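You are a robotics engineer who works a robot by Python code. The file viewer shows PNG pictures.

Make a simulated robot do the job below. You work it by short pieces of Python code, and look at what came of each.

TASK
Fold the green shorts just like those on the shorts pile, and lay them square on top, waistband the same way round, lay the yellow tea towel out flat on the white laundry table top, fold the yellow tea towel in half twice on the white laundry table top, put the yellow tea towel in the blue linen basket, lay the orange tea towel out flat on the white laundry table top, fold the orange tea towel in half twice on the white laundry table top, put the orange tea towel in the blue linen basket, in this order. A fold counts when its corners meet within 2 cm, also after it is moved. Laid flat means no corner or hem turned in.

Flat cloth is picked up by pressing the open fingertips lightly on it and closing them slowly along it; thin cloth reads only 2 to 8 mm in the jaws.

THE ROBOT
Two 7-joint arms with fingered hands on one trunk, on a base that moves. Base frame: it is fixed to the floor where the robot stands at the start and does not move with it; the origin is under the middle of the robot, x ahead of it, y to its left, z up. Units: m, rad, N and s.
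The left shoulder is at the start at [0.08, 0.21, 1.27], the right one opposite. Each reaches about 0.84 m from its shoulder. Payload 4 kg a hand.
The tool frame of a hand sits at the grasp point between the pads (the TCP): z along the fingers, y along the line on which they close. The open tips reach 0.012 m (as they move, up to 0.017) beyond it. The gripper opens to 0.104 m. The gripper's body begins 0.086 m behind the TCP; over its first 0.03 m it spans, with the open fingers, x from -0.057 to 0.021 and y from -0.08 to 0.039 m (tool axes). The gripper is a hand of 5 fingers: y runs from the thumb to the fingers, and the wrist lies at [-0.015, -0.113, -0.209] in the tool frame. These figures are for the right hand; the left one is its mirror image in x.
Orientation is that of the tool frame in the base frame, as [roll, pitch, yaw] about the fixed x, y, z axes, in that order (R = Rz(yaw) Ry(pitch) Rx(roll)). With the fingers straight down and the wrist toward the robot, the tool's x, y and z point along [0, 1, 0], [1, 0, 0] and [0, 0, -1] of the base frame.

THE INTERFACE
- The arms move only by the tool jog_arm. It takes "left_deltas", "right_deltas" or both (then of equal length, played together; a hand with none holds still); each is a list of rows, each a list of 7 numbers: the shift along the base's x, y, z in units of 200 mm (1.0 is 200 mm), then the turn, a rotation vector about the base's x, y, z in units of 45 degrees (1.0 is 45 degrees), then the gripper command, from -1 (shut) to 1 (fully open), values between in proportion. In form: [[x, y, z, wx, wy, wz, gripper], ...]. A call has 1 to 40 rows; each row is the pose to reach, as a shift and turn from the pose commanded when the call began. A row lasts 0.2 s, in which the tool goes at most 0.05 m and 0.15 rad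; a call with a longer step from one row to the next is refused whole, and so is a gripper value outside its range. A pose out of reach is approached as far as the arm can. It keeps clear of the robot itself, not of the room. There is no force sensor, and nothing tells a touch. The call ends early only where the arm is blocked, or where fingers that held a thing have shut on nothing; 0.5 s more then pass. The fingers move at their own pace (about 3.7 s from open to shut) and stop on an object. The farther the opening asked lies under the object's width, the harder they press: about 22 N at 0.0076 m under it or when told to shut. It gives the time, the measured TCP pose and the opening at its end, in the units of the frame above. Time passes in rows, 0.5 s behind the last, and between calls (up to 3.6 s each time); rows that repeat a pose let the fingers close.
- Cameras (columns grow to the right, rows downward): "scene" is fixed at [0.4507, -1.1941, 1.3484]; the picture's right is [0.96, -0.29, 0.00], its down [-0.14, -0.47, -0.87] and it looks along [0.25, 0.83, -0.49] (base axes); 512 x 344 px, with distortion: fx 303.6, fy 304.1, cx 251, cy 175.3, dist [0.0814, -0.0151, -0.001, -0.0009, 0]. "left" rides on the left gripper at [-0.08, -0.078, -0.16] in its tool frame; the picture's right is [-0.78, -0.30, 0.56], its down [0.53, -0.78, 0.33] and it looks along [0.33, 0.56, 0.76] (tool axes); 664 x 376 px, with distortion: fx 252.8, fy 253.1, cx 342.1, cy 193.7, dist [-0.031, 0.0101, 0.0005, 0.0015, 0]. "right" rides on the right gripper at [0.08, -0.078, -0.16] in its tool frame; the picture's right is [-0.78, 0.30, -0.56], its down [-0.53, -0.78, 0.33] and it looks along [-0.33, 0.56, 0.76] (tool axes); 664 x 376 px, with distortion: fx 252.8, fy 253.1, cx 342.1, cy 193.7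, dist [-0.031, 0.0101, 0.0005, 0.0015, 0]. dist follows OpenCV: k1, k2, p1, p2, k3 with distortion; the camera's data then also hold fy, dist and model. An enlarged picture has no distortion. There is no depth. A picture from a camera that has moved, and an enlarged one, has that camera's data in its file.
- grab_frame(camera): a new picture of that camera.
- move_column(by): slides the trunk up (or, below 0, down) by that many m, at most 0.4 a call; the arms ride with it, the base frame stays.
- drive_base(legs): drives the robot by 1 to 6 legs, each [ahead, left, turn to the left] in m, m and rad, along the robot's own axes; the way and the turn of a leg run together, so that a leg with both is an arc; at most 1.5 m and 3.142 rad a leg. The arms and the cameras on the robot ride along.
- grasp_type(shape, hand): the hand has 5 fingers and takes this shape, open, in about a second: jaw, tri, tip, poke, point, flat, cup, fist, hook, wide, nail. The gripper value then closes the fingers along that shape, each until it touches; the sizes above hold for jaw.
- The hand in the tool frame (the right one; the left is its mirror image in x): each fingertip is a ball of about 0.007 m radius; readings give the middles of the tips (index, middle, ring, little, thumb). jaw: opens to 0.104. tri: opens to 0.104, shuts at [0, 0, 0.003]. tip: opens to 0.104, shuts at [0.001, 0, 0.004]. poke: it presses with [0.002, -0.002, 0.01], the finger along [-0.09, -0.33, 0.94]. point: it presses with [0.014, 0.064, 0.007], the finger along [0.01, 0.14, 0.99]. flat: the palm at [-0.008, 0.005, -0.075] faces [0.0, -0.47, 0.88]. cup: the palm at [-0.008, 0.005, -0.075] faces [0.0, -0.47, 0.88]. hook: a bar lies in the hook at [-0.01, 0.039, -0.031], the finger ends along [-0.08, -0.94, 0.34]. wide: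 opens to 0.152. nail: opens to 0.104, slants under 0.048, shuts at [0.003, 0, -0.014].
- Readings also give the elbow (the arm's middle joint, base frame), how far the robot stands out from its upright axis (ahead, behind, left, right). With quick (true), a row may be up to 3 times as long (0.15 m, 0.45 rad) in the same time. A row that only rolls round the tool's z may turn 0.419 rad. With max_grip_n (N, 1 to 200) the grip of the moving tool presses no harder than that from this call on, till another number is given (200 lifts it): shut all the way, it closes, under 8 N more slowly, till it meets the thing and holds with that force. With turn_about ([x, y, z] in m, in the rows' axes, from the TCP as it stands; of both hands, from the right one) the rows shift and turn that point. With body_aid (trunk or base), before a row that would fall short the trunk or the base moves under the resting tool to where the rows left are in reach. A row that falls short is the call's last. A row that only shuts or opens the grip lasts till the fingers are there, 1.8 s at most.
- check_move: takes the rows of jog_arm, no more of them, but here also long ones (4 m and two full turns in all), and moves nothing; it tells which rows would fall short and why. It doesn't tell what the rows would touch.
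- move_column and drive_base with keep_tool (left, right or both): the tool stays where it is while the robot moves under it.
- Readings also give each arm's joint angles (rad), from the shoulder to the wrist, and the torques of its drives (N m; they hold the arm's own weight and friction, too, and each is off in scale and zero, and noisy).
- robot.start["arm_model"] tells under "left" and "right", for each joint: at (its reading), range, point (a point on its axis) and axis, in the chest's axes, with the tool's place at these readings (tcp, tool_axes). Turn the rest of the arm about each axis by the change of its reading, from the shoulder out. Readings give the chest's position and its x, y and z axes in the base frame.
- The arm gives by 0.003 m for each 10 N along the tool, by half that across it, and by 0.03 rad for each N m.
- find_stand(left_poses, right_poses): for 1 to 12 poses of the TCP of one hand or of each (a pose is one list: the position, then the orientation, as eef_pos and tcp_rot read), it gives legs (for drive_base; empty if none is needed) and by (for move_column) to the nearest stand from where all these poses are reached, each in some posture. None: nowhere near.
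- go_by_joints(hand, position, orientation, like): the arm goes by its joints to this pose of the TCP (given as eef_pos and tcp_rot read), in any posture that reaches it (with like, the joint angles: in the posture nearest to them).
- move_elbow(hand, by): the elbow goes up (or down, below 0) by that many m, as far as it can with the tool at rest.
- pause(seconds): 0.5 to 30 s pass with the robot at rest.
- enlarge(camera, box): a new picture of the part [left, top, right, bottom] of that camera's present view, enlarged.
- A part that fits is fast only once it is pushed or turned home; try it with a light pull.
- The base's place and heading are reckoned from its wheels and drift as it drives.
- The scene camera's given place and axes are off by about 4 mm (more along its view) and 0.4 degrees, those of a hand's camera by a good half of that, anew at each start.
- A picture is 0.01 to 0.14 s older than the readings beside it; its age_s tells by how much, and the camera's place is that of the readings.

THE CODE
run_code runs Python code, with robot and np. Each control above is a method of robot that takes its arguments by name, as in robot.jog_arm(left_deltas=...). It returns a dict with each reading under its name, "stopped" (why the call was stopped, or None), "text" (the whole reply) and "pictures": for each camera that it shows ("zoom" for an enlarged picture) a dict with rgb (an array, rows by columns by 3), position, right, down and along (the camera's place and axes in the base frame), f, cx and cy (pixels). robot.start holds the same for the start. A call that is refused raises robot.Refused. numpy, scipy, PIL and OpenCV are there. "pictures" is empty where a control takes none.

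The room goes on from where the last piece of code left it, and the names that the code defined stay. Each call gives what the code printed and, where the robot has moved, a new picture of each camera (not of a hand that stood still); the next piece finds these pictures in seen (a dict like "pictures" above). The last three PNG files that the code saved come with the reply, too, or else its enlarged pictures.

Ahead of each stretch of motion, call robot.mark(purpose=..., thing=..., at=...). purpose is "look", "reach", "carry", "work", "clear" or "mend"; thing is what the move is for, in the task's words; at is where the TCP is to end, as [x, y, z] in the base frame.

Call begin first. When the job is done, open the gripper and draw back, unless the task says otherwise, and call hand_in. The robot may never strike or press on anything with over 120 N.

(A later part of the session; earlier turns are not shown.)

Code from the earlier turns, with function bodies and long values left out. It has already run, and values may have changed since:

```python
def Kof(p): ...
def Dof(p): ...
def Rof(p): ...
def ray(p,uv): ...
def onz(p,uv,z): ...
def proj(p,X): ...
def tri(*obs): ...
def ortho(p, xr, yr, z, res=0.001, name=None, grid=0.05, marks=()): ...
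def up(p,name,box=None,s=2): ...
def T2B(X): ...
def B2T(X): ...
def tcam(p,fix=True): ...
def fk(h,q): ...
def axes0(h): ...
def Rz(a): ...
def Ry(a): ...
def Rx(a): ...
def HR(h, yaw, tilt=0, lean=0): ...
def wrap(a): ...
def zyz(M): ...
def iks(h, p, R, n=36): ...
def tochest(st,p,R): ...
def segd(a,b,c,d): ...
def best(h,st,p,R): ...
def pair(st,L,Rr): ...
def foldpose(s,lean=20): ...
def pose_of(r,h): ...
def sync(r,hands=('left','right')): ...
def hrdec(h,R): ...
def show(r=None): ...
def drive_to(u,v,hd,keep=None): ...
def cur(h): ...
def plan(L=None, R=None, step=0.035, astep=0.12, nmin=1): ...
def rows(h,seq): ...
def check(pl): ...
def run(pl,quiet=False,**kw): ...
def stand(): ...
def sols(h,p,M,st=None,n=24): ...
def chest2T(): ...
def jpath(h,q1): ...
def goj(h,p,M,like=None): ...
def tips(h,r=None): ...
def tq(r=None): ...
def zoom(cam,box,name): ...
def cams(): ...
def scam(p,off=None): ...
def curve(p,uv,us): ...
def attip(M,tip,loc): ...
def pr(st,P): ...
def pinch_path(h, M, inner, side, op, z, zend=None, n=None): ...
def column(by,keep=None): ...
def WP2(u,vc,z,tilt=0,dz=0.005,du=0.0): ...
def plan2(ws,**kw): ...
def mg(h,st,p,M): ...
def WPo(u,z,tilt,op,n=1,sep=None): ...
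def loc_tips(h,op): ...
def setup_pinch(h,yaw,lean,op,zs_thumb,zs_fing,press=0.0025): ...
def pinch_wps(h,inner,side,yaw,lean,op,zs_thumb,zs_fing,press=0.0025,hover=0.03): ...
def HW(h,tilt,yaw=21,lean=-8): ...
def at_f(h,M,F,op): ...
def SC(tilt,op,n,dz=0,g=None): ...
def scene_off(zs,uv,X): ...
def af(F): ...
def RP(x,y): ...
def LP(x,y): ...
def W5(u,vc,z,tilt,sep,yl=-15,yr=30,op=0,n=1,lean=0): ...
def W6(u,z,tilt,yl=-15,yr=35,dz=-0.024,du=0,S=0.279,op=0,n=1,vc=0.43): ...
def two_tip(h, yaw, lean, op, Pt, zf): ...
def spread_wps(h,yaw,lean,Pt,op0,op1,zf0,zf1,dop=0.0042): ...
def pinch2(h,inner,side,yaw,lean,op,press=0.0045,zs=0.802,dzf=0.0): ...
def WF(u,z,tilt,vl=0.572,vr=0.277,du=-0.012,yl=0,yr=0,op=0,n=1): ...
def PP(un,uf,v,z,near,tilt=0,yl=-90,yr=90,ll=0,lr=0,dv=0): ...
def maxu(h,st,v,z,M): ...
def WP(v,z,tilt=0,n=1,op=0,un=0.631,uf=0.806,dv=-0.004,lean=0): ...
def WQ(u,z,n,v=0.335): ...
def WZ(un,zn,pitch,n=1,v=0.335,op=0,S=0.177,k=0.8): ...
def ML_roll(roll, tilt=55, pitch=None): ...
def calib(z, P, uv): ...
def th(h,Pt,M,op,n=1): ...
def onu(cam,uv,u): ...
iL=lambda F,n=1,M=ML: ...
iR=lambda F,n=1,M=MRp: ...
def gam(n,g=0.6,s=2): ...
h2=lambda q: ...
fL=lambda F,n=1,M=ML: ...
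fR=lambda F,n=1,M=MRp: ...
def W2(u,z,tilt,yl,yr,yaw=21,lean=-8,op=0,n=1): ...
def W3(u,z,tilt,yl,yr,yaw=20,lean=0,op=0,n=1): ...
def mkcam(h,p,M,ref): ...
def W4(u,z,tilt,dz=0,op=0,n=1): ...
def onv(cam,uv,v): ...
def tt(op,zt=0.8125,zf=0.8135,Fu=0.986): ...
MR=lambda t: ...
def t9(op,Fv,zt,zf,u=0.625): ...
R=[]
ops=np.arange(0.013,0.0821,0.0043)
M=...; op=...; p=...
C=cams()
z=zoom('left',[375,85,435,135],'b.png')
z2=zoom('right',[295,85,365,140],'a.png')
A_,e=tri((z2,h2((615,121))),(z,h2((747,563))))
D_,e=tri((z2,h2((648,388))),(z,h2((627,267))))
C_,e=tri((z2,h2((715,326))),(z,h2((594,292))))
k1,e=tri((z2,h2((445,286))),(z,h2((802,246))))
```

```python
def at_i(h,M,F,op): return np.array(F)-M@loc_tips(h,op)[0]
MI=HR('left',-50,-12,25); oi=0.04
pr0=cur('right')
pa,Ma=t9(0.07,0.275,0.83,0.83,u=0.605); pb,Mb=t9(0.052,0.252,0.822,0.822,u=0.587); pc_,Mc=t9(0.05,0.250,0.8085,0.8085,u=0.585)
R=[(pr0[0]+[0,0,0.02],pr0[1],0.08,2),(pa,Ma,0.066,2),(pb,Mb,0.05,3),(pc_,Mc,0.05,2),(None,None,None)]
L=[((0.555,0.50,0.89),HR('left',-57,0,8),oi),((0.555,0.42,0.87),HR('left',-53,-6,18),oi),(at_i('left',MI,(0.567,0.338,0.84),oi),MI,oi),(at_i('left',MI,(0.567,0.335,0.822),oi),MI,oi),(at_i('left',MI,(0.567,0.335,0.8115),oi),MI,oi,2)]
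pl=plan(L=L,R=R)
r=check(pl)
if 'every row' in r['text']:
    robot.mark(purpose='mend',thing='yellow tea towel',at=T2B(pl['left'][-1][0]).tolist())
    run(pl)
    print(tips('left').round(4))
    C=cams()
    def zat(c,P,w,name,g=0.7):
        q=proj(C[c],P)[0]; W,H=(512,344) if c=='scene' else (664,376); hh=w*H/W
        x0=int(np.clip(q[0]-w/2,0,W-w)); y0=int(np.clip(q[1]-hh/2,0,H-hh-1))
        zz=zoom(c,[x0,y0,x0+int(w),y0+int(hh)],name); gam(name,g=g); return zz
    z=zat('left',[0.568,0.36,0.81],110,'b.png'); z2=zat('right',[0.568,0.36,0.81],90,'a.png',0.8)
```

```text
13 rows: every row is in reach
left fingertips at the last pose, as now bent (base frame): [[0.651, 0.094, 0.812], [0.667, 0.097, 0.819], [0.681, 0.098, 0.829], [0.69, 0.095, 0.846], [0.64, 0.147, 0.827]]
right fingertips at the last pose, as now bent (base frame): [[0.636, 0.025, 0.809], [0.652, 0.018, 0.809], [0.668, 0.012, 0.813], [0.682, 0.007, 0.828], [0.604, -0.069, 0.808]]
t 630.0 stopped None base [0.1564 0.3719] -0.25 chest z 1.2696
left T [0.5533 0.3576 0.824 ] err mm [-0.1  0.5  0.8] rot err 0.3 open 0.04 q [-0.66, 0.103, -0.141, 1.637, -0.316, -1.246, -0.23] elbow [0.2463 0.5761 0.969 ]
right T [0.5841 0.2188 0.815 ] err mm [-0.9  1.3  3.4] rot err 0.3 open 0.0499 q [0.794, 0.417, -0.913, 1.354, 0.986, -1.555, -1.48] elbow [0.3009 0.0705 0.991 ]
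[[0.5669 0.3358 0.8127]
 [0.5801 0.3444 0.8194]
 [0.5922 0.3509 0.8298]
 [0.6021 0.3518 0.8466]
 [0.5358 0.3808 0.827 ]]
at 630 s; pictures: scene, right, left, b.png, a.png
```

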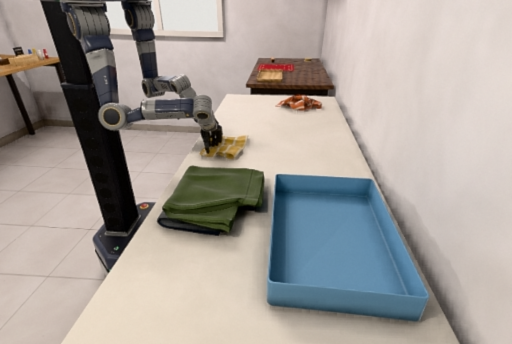

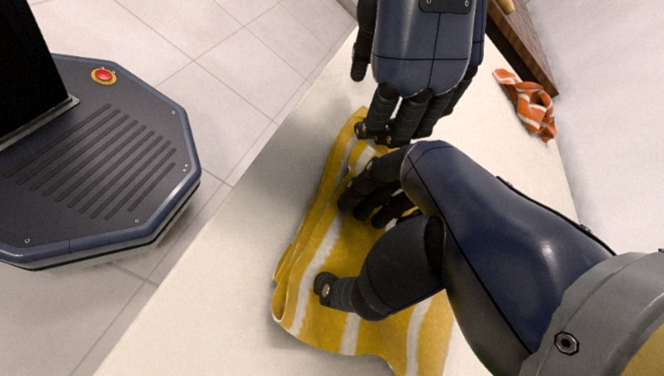

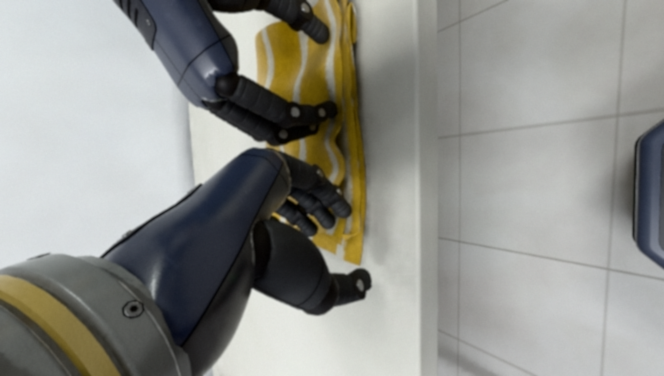

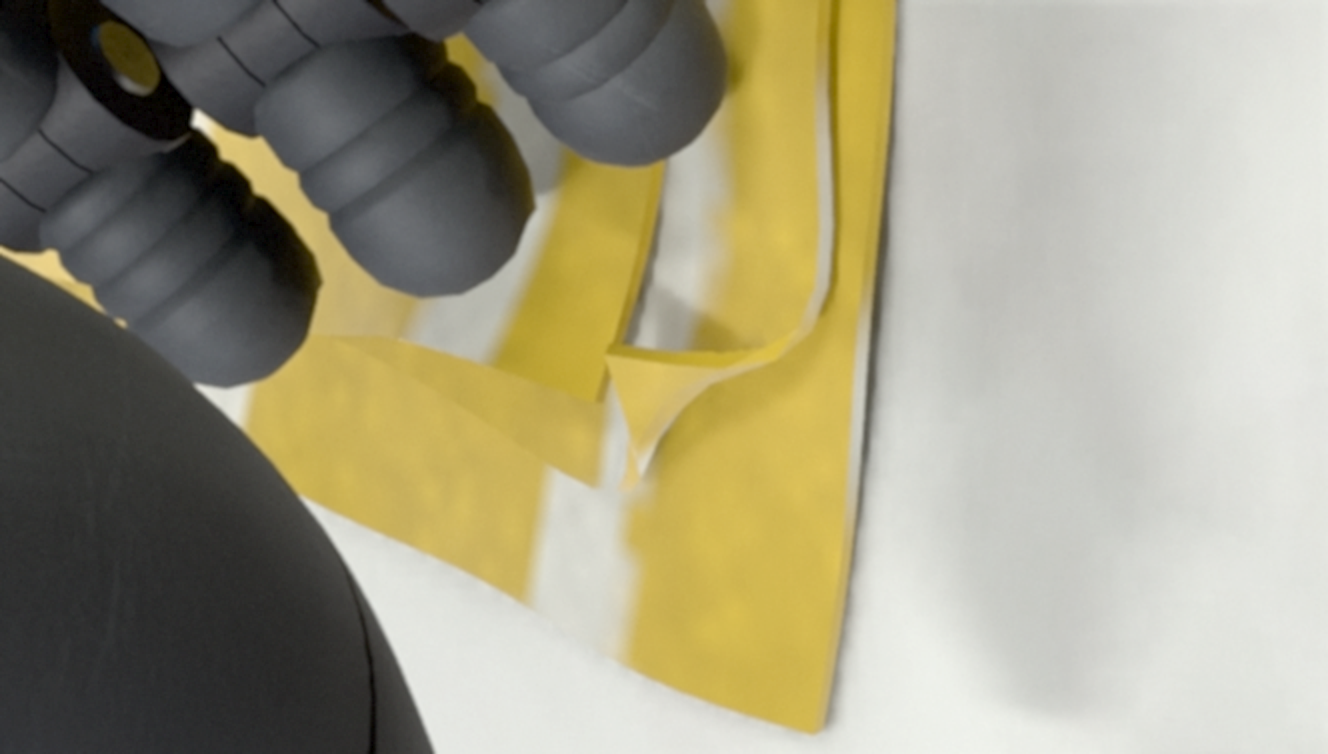

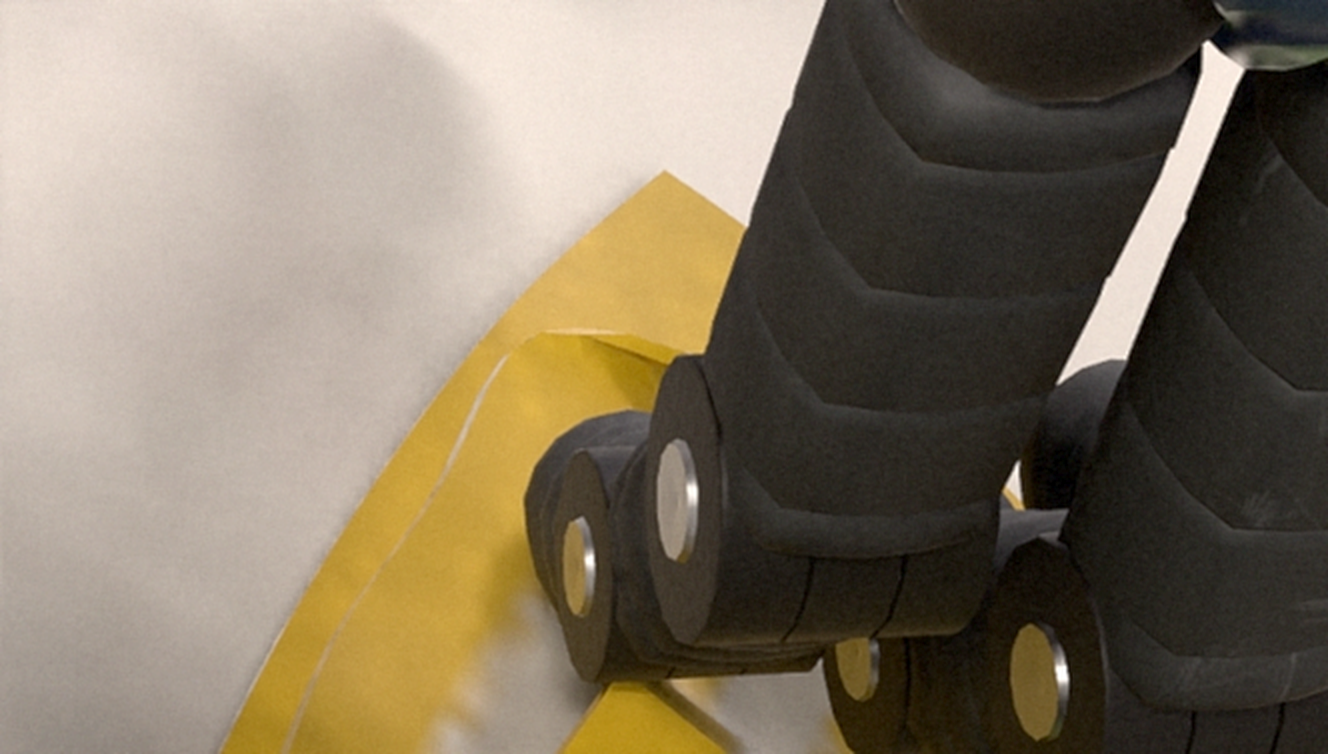

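```python
for zz in (0.812,0.815,0.818): print(onz(z,h2((607,350)),zz))
print((proj(z,tips('left')[0])*2).round(), C['left']['position'])
P=[(0.5685,0.342,0.8112),(0.569,0.3485,0.8112),(0.567,0.353,0.8145),(0.563,0.358,0.8175)]
pl=plan(L=[(at_i('left',MI,p,oi),MI,oi,2) for p in P])
run(pl)
print(tips('left').round(4))
C=cams(); z=zat('left',[0.568,0.365,0.81],110,'b.png'); z2=zat('right',[0.568,0.36,0.81],90,'a.png',0.8)
```

```text
[0.5717 0.3574 0.812 ]
[0.5682 0.3563 0.815 ]
[0.5646 0.3552 0.818 ]
[[629.  51.]] [0.4108 0.3089 0.9479]
t 632.0 stopped None base [0.1564 0.3718] -0.25 chest z 1.2696
left T [0.5485 0.3807 0.8301] err mm [-0.9  0.6  0.9] rot err 0.4 open 0.04 q [-0.628, 0.044, -0.12, 1.719, -0.297, -1.25, -0.29] elbow [0.2322 0.5865 0.969 ]
right T [0.5841 0.2192 0.8152] err mm [-0.9  1.8  3.6] rot err 0.4 open 0.0513 q [0.794, 0.419, -0.913, 1.354, 0.986, -1.555, -1.48] elbow [0.3009 0.0705 0.991 ]
[[0.5621 0.3589 0.8188]
 [0.5753 0.3676 0.8255]
 [0.5874 0.3741 0.8359]
 [0.5973 0.375  0.8527]
 [0.5309 0.4039 0.8331]]
at 632 s; pictures: scene, left, b.png, a.png
```

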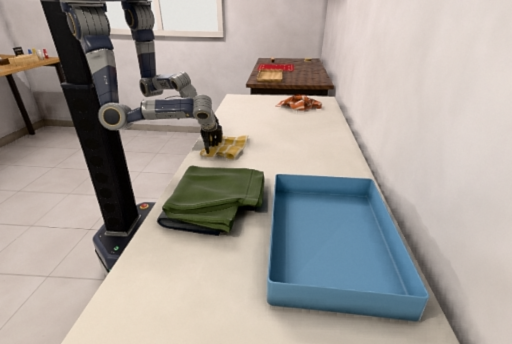

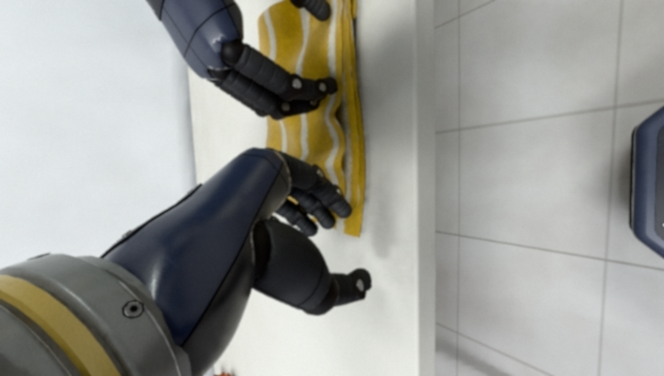

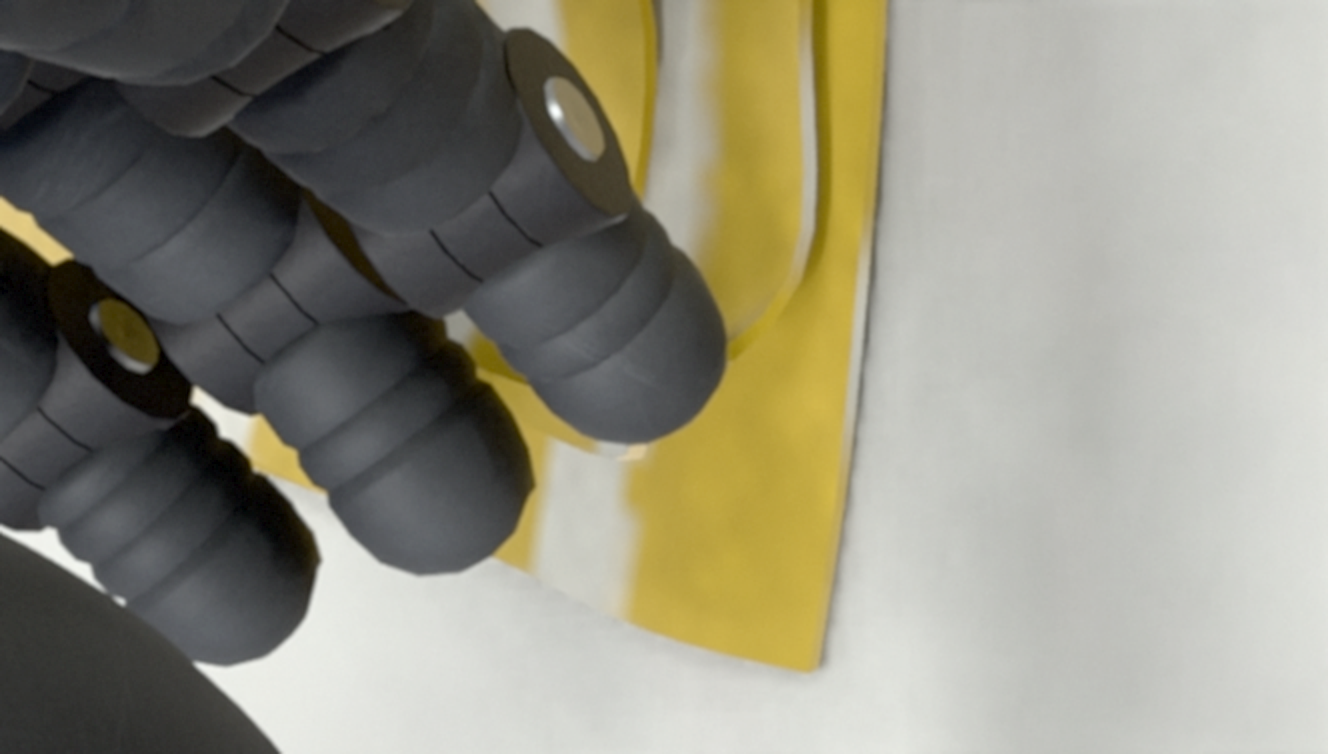

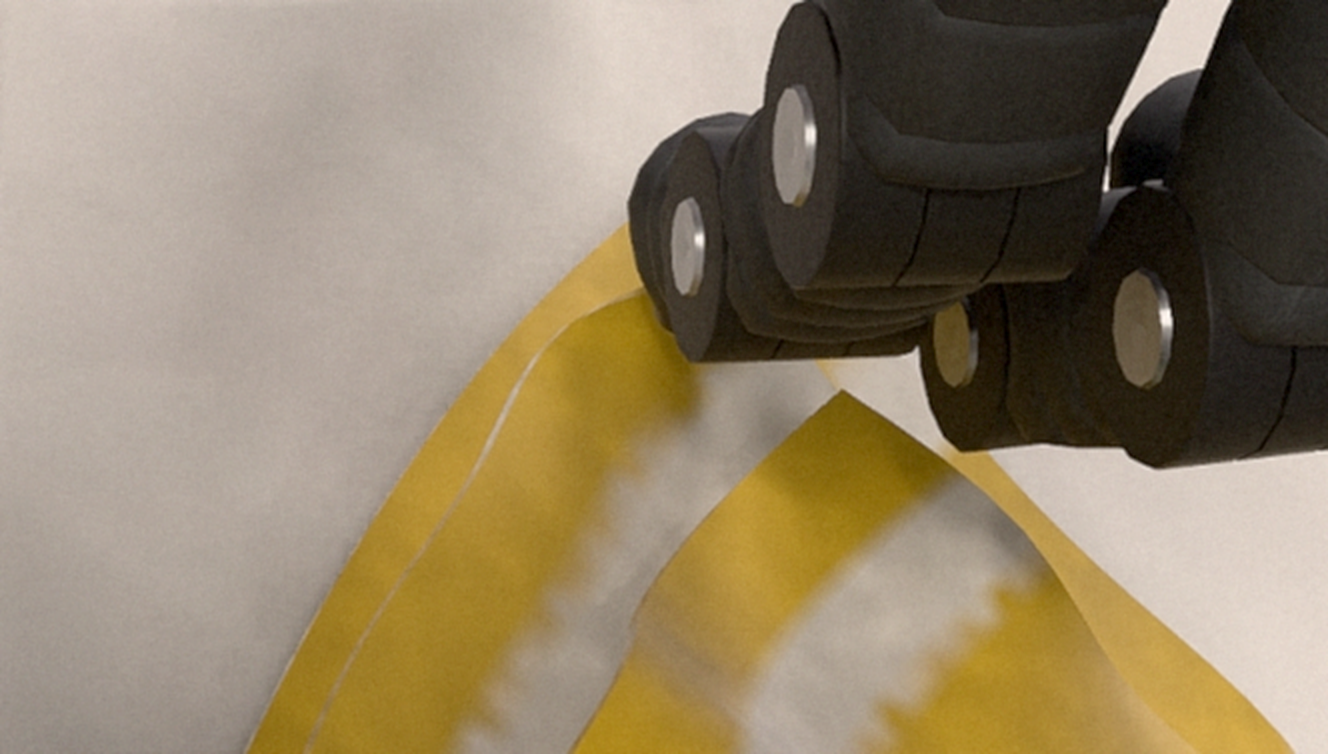

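```python
P=[(0.561,0.363,0.8165),(0.560,0.3665,0.8135)]
run(plan(L=[(at_i('left',MI,p,oi),MI,oi,2) for p in P]))
print(tips('left').round(4))
C=cams(); z=zat('left',[0.568,0.37,0.81],110,'b.png'); z2=zat('right',[0.568,0.36,0.81],90,'a.png',0.8)
```

```text
t 633.3 stopped None base [0.1564 0.3718] -0.25 chest z 1.2696
left T [0.5458 0.3894 0.8263] err mm [-0.6  0.9  1.1] rot err 0.3 open 0.04 q [-0.618, 0.014, -0.112, 1.735, -0.291, -1.232, -0.305] elbow [0.2245 0.592  0.969 ]
right T [0.5842 0.2191 0.815 ] err mm [-0.8  1.6  3.4] rot err 0.2 open 0.0501 q [0.794, 0.417, -0.911, 1.353, 0.988, -1.555, -1.48] elbow [0.3009 0.0705 0.99  ]
[[0.5595 0.3677 0.815 ]
 [0.5726 0.3763 0.8217]
 [0.5847 0.3828 0.832 ]
 [0.5947 0.3837 0.8488]
 [0.5283 0.4127 0.8293]]
at 633 s; pictures: scene, left, b.png, a.png
```

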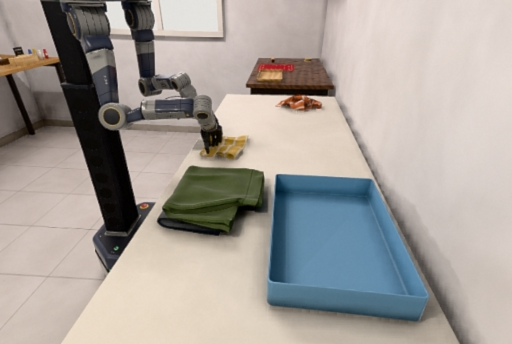

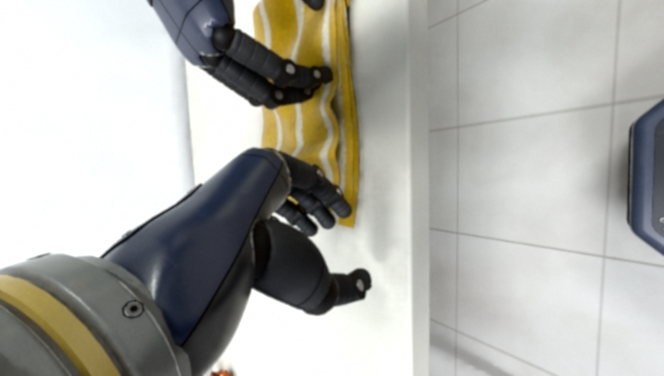

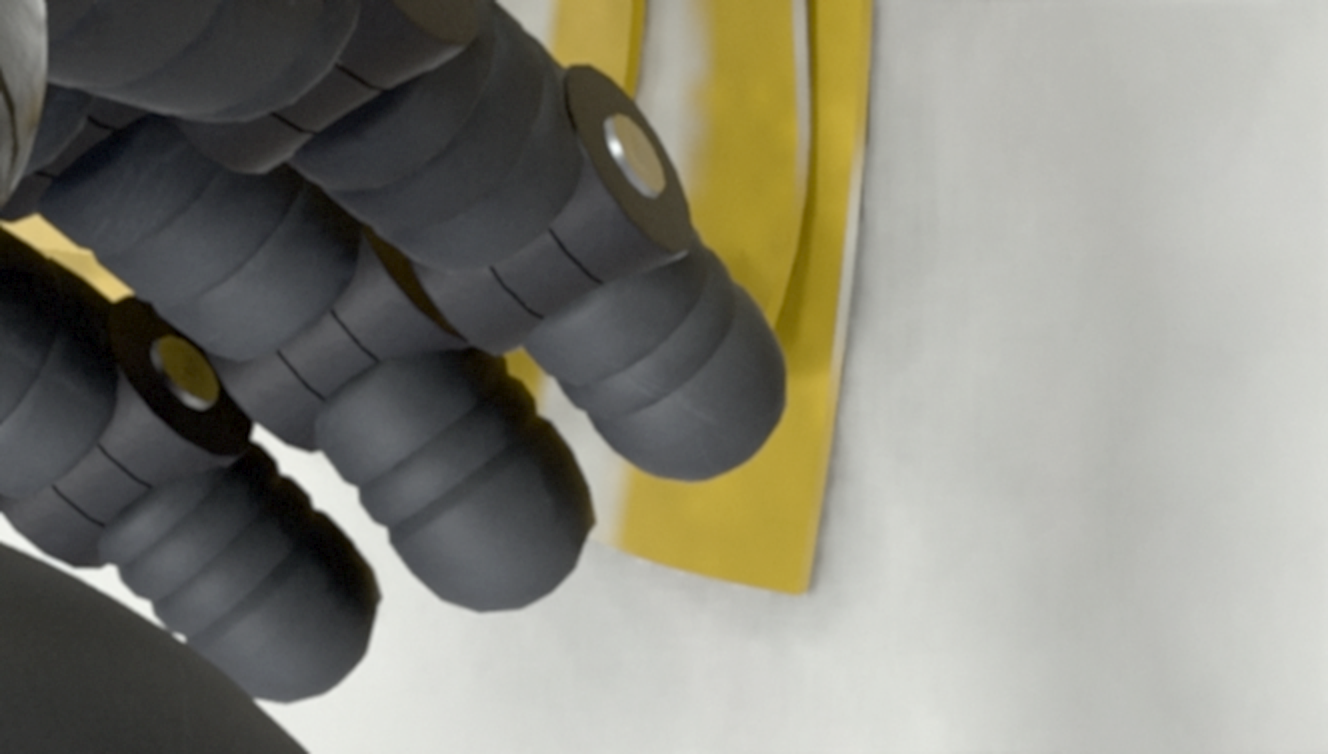

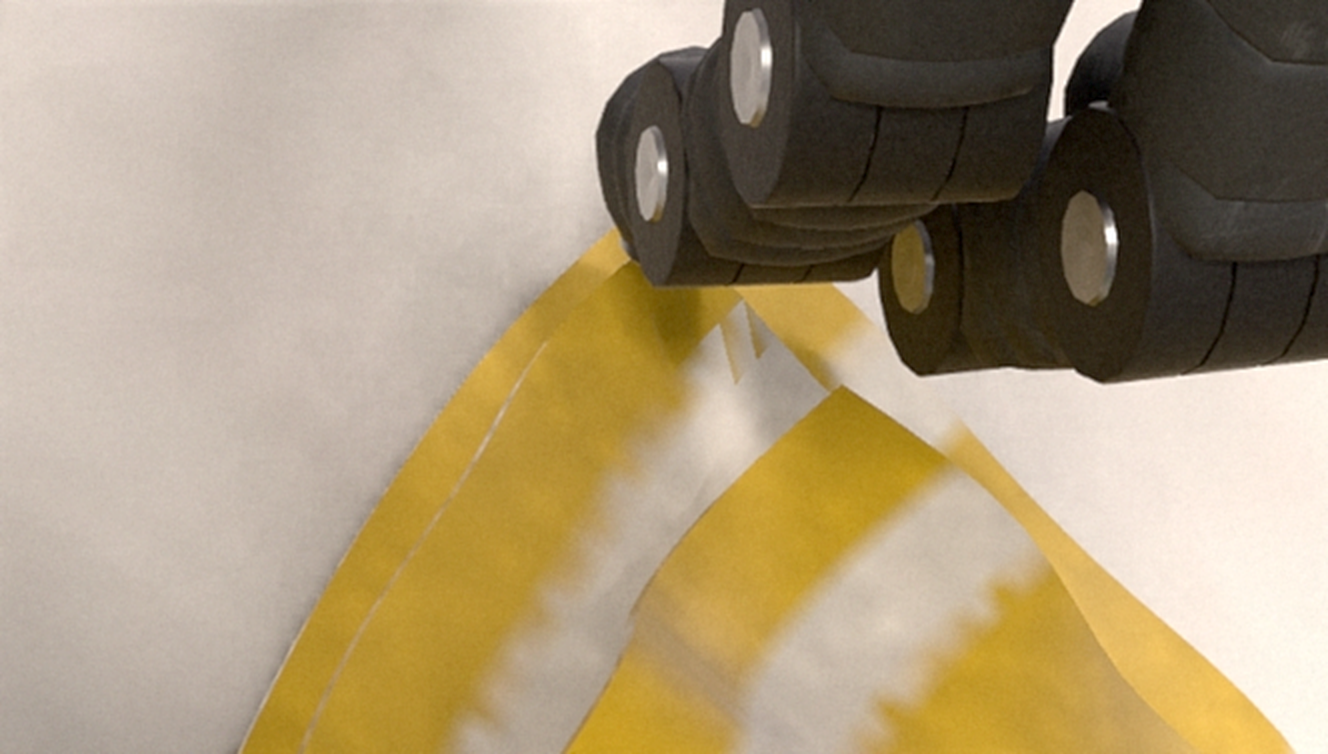

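```python
P=[(0.5605,0.372,0.8118),(0.562,0.372,0.822),(0.578,0.350,0.838)]
run(plan(L=[(at_i('left',MI,p,oi),MI,oi,2) for p in P]))
C=cams(); z=zat('left',[0.568,0.37,0.81],90,'b.png'); z2=zat('right',[0.568,0.36,0.81],80,'a.png',0.8)
```

```text
t 635.0 stopped None base [0.1564 0.3718] -0.25 chest z 1.2696
left T [0.5638 0.3721 0.8508] err mm [-0.6  0.1  1.1] rot err 0.2 open 0.04 q [-0.623, 0.12, -0.119, 1.712, -0.278, -1.319, -0.316] elbow [0.251  0.5726 0.969 ]
right T [0.5842 0.2188 0.8154] err mm [-0.8  1.4  3.8] rot err 0.4 open 0.0501 q [0.794, 0.419, -0.913, 1.354, 0.986, -1.555, -1.478] elbow [0.3009 0.0705 0.991 ]
at 635 s; pictures: scene, left, b.png, a.png
```

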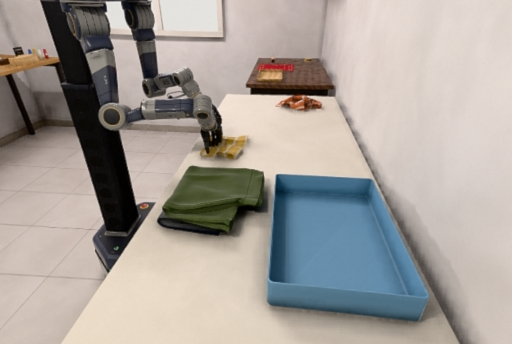

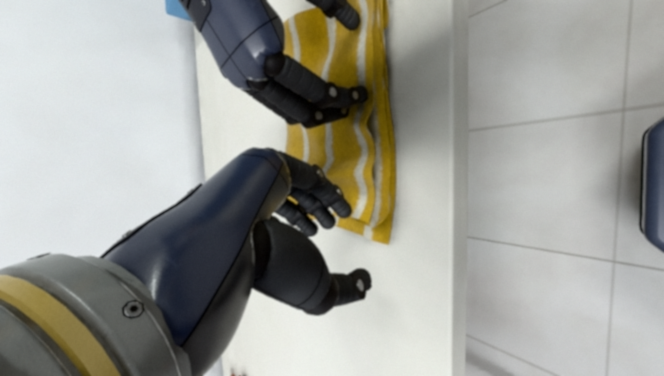

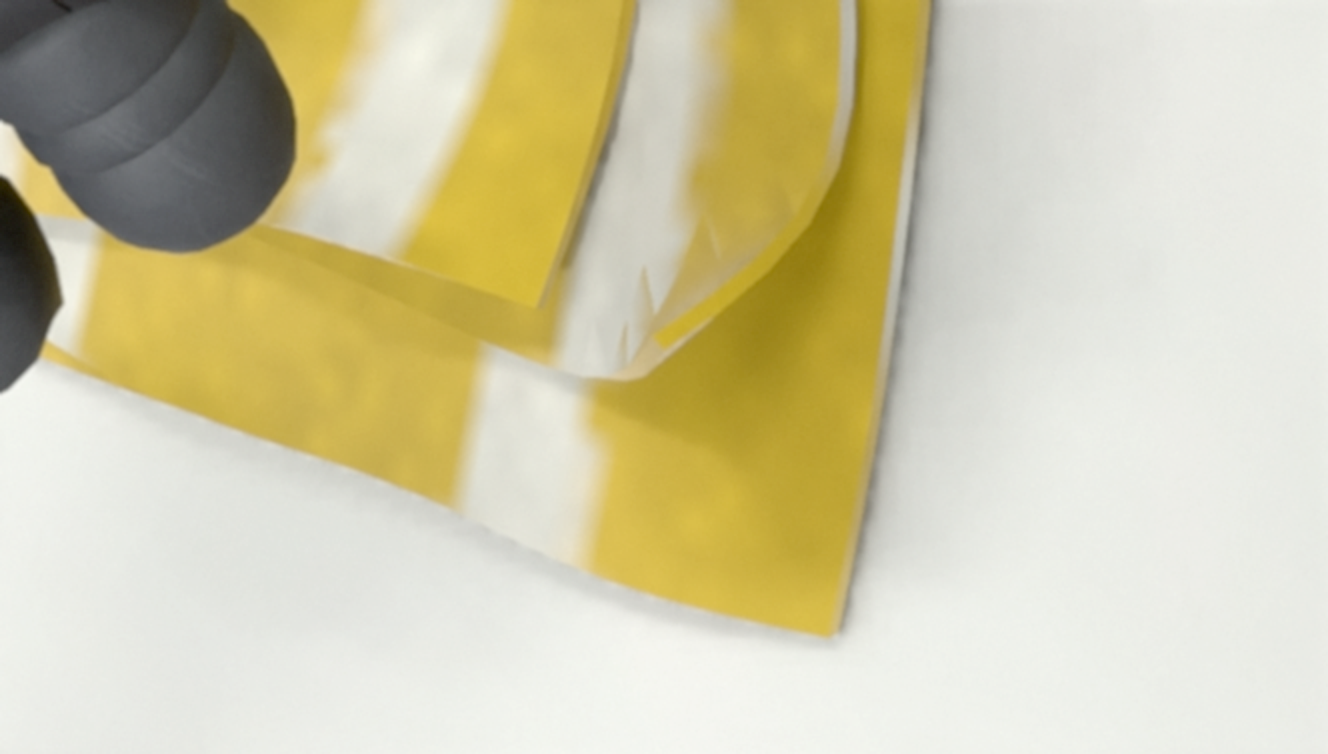

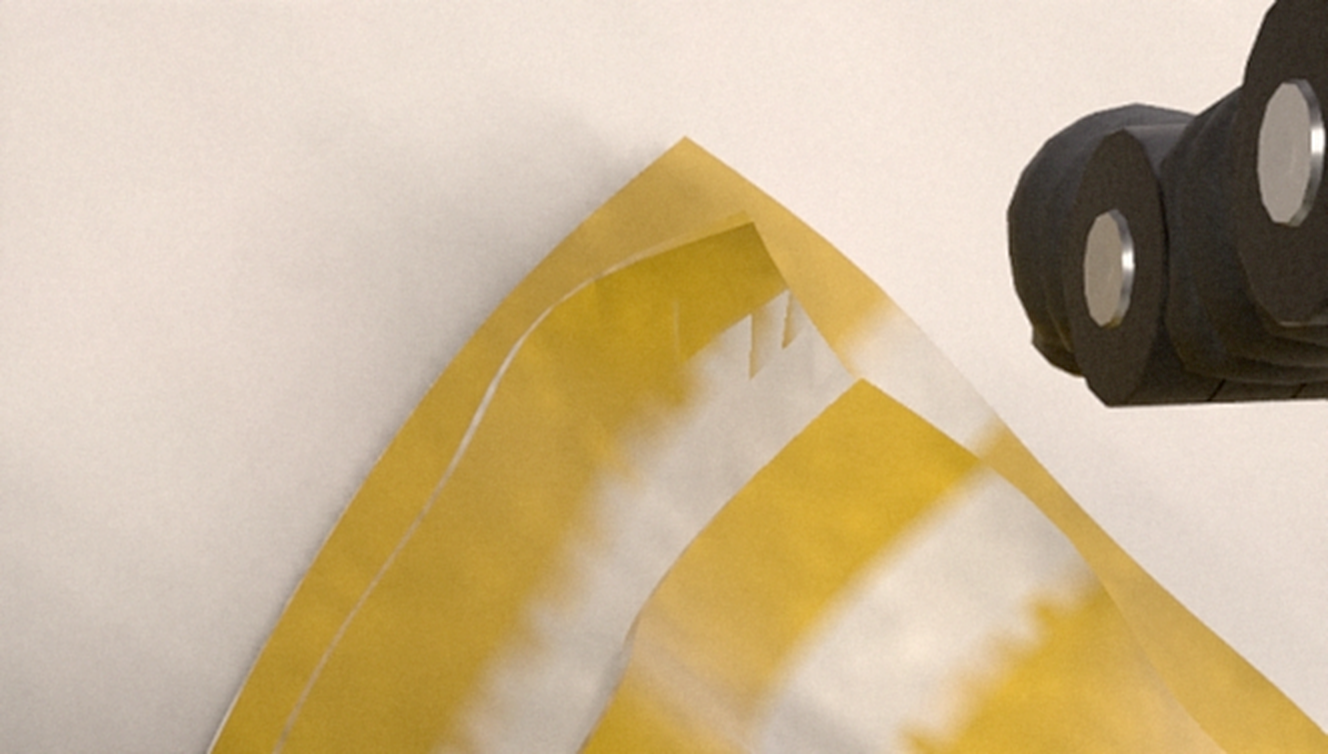

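```python
def I(p,n=2): return (at_i('left',MI,p,oi),MI,oi,n)
L=[I((0.571,0.354,0.818)),I((0.565,0.363,0.8135)),I((0.5635,0.366,0.8080)),I((0.5635,0.366,0.8080),10),I((0.565,0.365,0.820)),I((0.584,0.347,0.826)),I((0.586,0.345,0.8105))]
run(plan(L=L))
print(tips('left').round(4)[0])
C=cams(); z=zat('left',[0.568,0.35,0.81],120,'b.png'); z2=zat('right',[0.568,0.35,0.81],100,'a.png',0.8)
```

```text
t 639.9 stopped None base [0.1564 0.3718] -0.25 chest z 1.2696
left T [0.5719 0.3674 0.8232] err mm [-0.5  0.4  1. ] rot err 0.2 open 0.0391 q [-0.614, 0.127, -0.124, 1.611, -0.283, -1.227, -0.293] elbow [0.2523 0.5721 0.97  ]
right T [0.5843 0.2187 0.8153] err mm [-0.7  1.3  3.7] rot err 0.2 open 0.0499 q [0.796, 0.417, -0.911, 1.354, 0.986, -1.555, -1.48] elbow [0.3009 0.0705 0.991 ]
[0.5841 0.3462 0.8119]
at 640 s; pictures: scene, left, b.png, a.png
```

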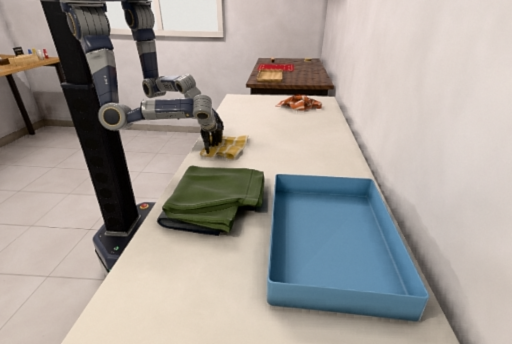

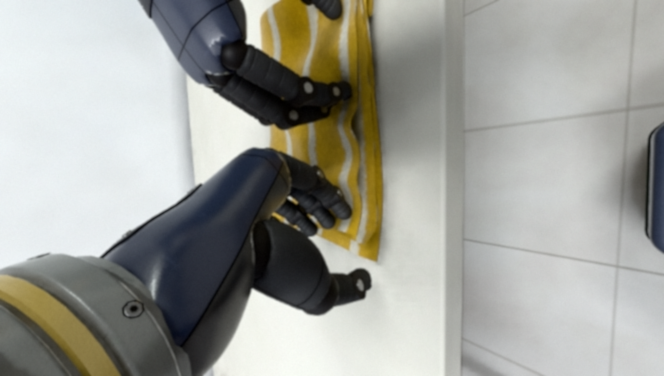

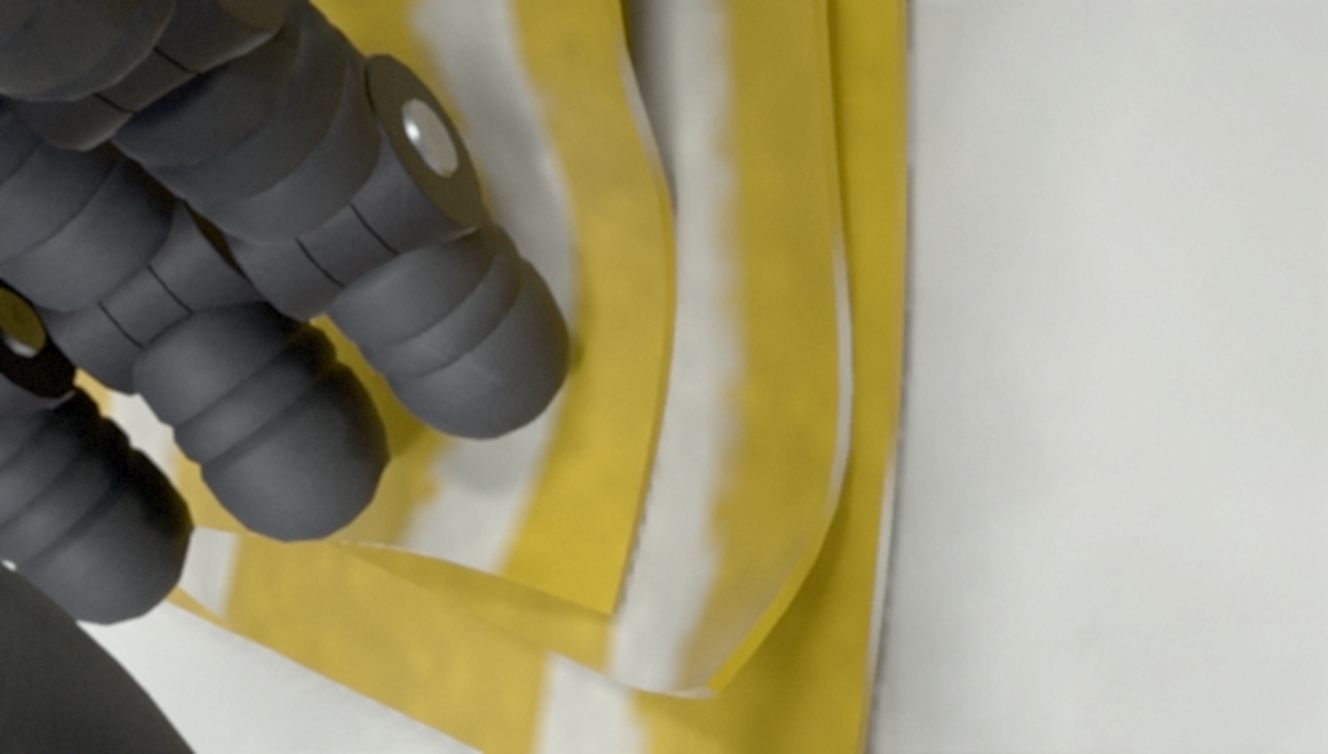

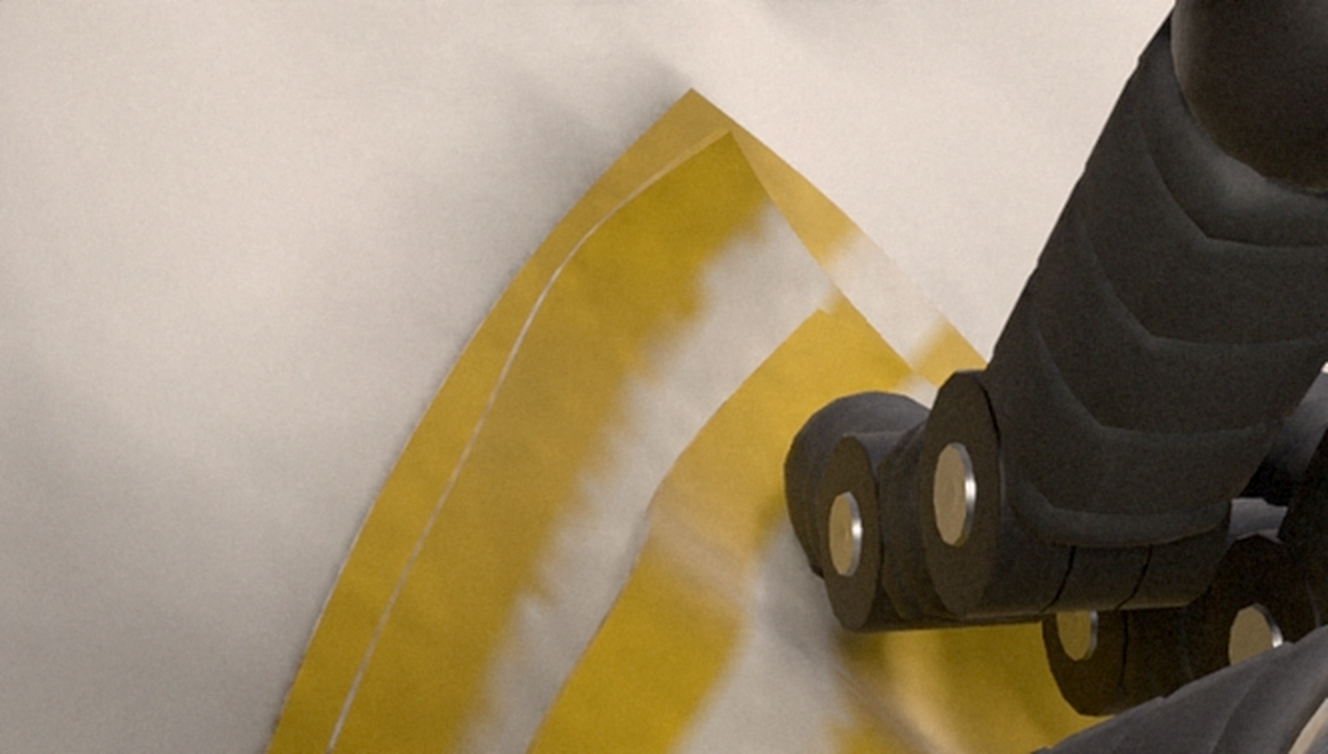

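```python
run(plan(L=[I((0.579,0.357,0.8108),4),I((0.579,0.357,0.822)),I((0.592,0.352,0.842))]))
C=cams(); z=zat('left',[0.568,0.36,0.81],110,'b.png'); z2=zat('right',[0.568,0.35,0.81],100,'a.png',0.8)
```

```text
t 642.0 stopped None base [0.1564 0.3719] -0.25 chest z 1.2696
left T [0.578  0.3743 0.8551] err mm [-0.4  0.2  1.4] rot err 0.2 open 0.0396 q [-0.595, 0.157, -0.113, 1.689, -0.257, -1.325, -0.351] elbow [0.26   0.5666 0.97  ]
right T [0.5843 0.2187 0.8151] err mm [-0.7  1.3  3.5] rot err 0.2 open 0.0499 q [0.796, 0.417, -0.911, 1.354, 0.988, -1.555, -1.48] elbow [0.3009 0.0705 0.99  ]
at 642 s; pictures: scene, left, b.png, a.png
```

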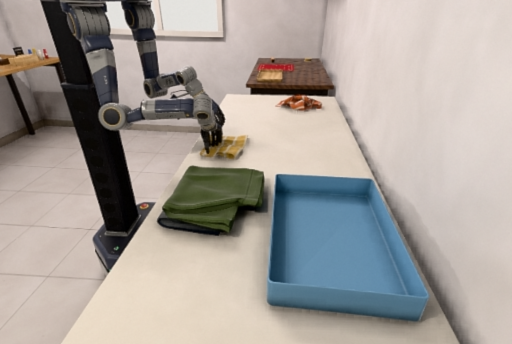

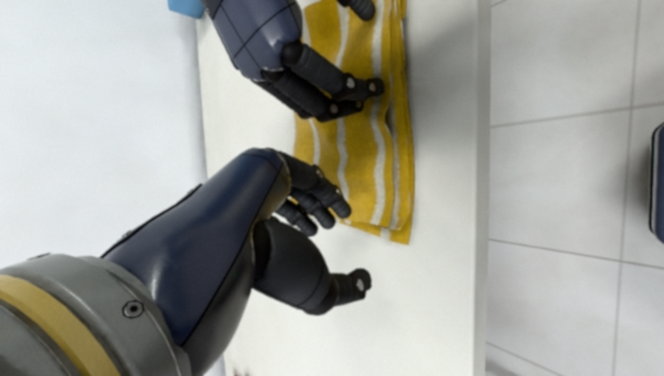

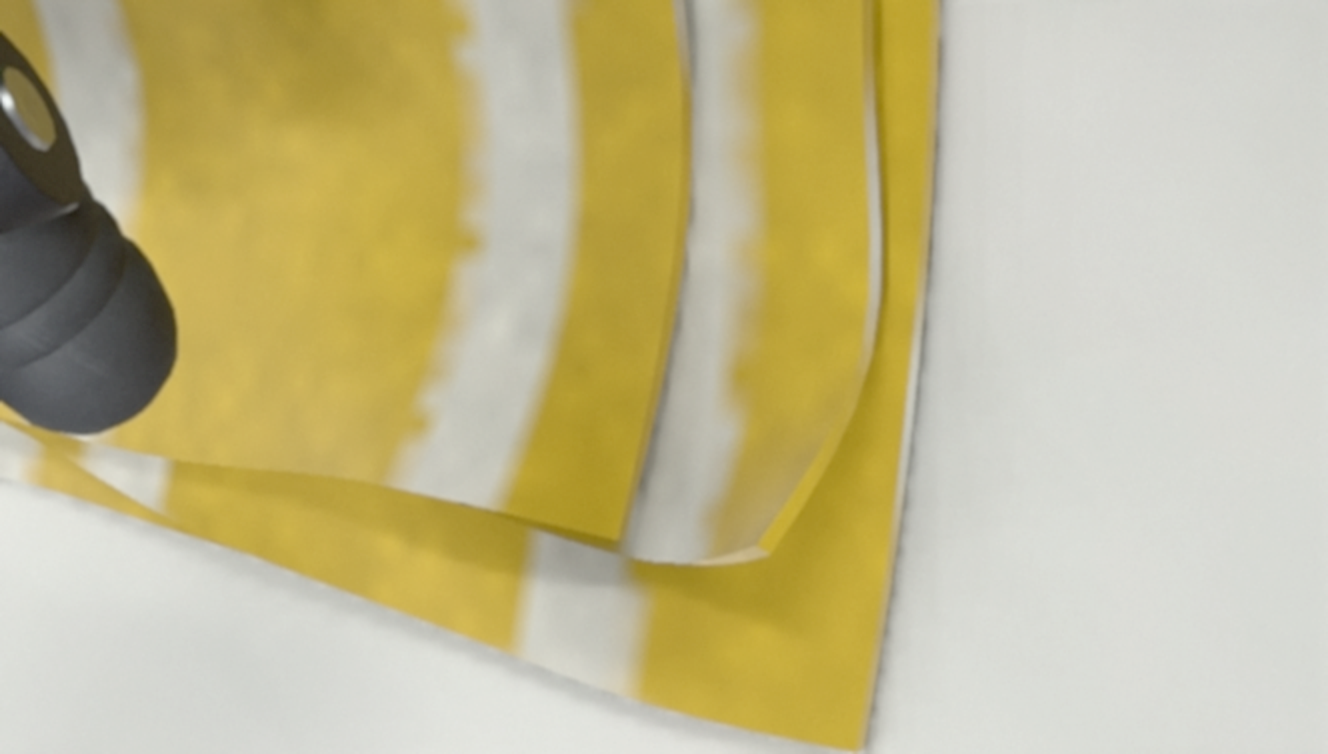

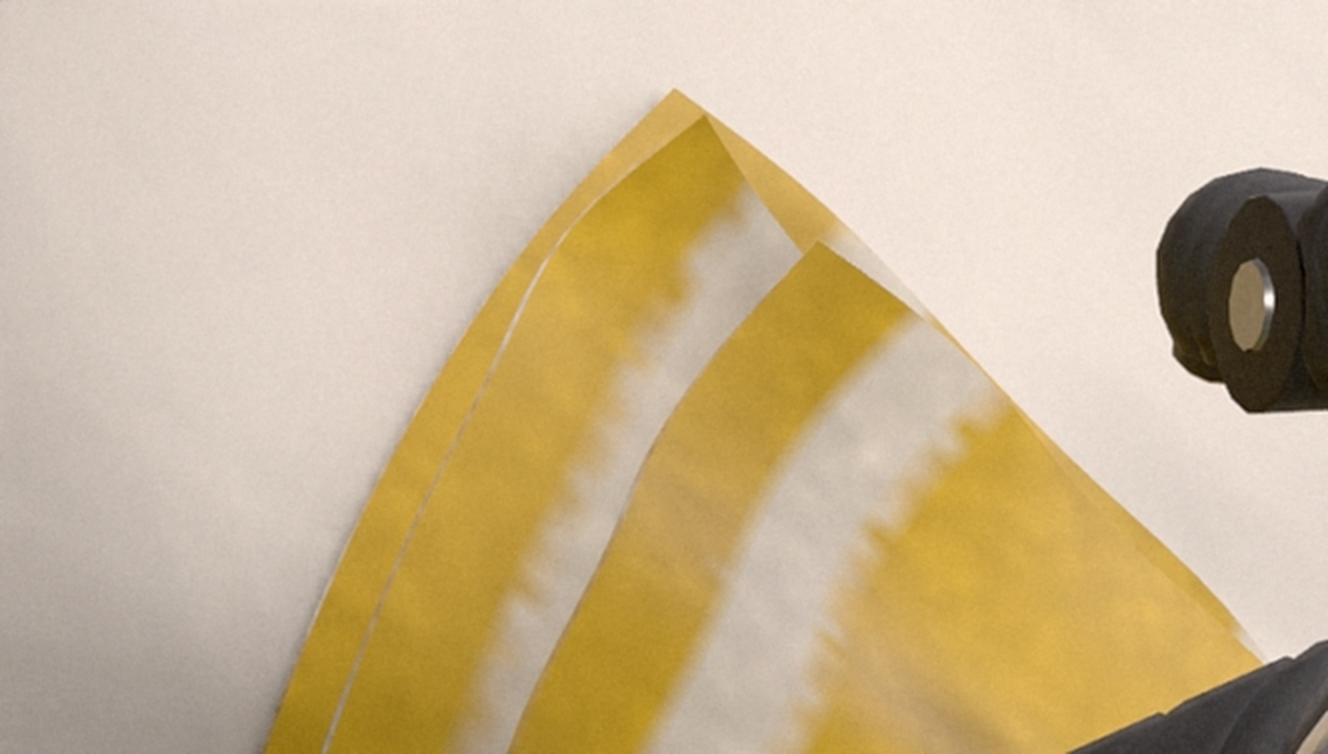

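```python
A_,e=tri((z2,h2((675,89))),(z,h2((863,750)))); print('A',A_,e)
D_,e=tri((z2,h2((706,115))),(z,h2((764,552)))); print('D',D_,e)
C_,e=tri((z2,h2((819,241))),(z,h2((620,541)))); print('C',C_,e)
ortho(C['left'],(0.50,0.78),(0.12,0.44),0.808,res=0.0004,name='c.png',grid=0.02)
ortho(C['right'],(0.50,0.78),(0.12,0.44),0.808,res=0.0004,name='a.png',grid=0.02)
```

```text
A [0.558  0.3857 0.8061] [0.0015, 0.0015]
D [0.5577 0.37   0.8168] [0.0015, 0.0015]
C [0.5722 0.3716 0.8138] [0.0015, 0.0015]
at 642 s; pictures: c.png, a.png
```

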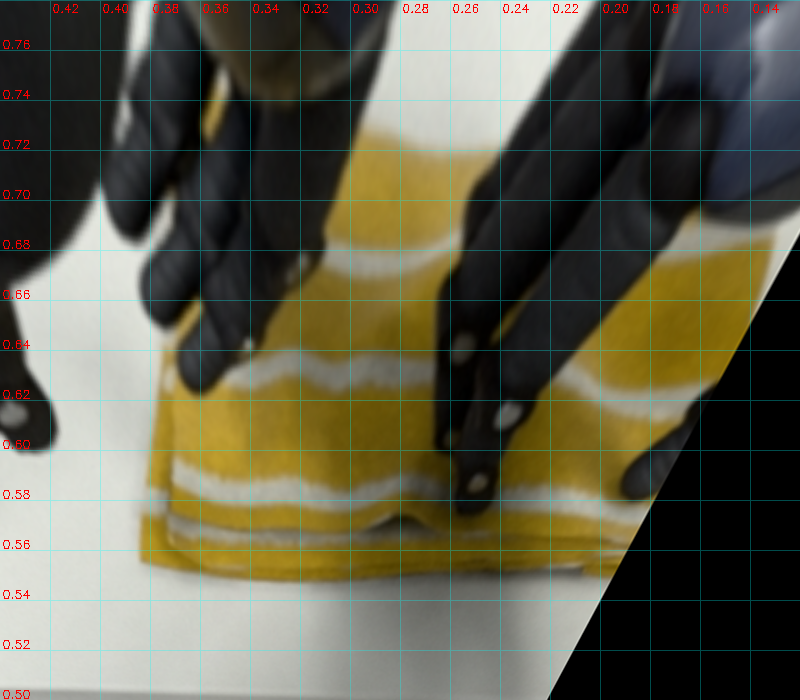

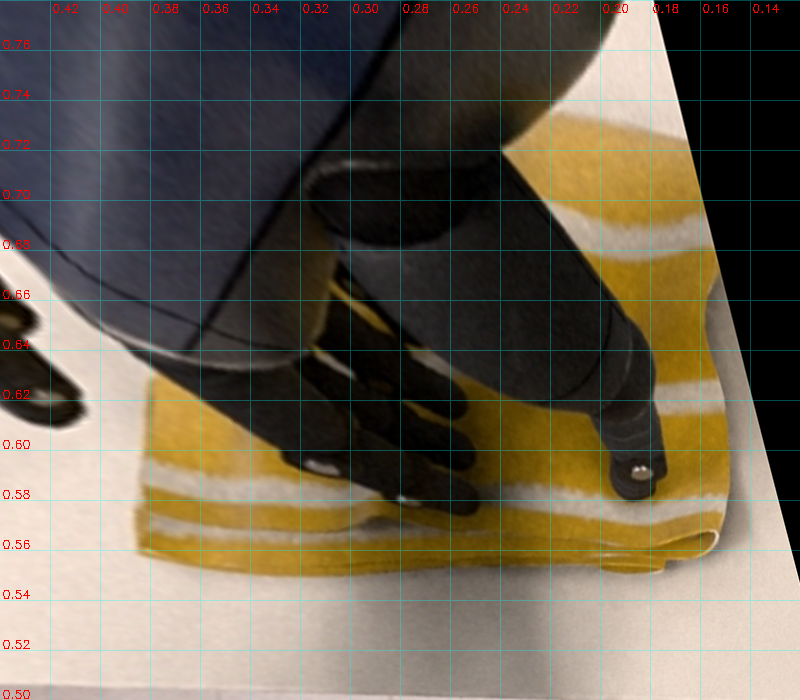

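```python
Pt=np.array([0.557,0.345,0.8078])
ws_=spread_wps('left',-8,0,Pt,0.033,0.023,0.8105,0.8105,dop=0.0034)
p0,M0,_=ws_[0]
L=[(p0+[0,0.006,0.04],M0,0.033),(p0+[0,0,0.015],M0,0.033,2),(p0,M0,0.033,2),(p0,M0,0.033,1)]+[(p,M,o,1) for p,M,o in ws_[1:]]+[(None,None,None,2),(ws_[-1][0]+[0,0,0.015],None,None,2),(ws_[-1][0]+[0.0,0.05,0.04],HR('left',-25,10,0),0.03)]
pl=plan(L=L); r=check(pl)
if 'every row' in r['text']:
    run(pl)
    C=cams(); z=zat('left',[0.568,0.36,0.81],110,'b.png'); z2=zat('right',[0.568,0.35,0.81],100,'a.png',0.8)
```

```text
23 rows: every row is in reach
left fingertips at the last pose, as now bent (base frame): [[0.695, 0.119, 0.853], [0.708, 0.13, 0.853], [0.721, 0.142, 0.858], [0.732, 0.152, 0.87], [0.662, 0.164, 0.845]]
t 647.2 stopped None base [0.1564 0.3718] -0.25 chest z 1.2696
left T [0.5746 0.393  0.8533] err mm [-0.8  0.6  1. ] rot err 0.3 open 0.0301 q [-0.538, -0.124, 0.052, 1.847, -0.037, -0.902, 0.065] elbow [0.1872 0.609  0.974 ]
right T [0.5843 0.2187 0.8154] err mm [-0.7  1.3  3.8] rot err 0.2 open 0.0499 q [0.794, 0.419, -0.911, 1.354, 0.988, -1.555, -1.48] elbow [0.3009 0.0705 0.991 ]
at 647 s; pictures: scene, left, b.png, a.png
```

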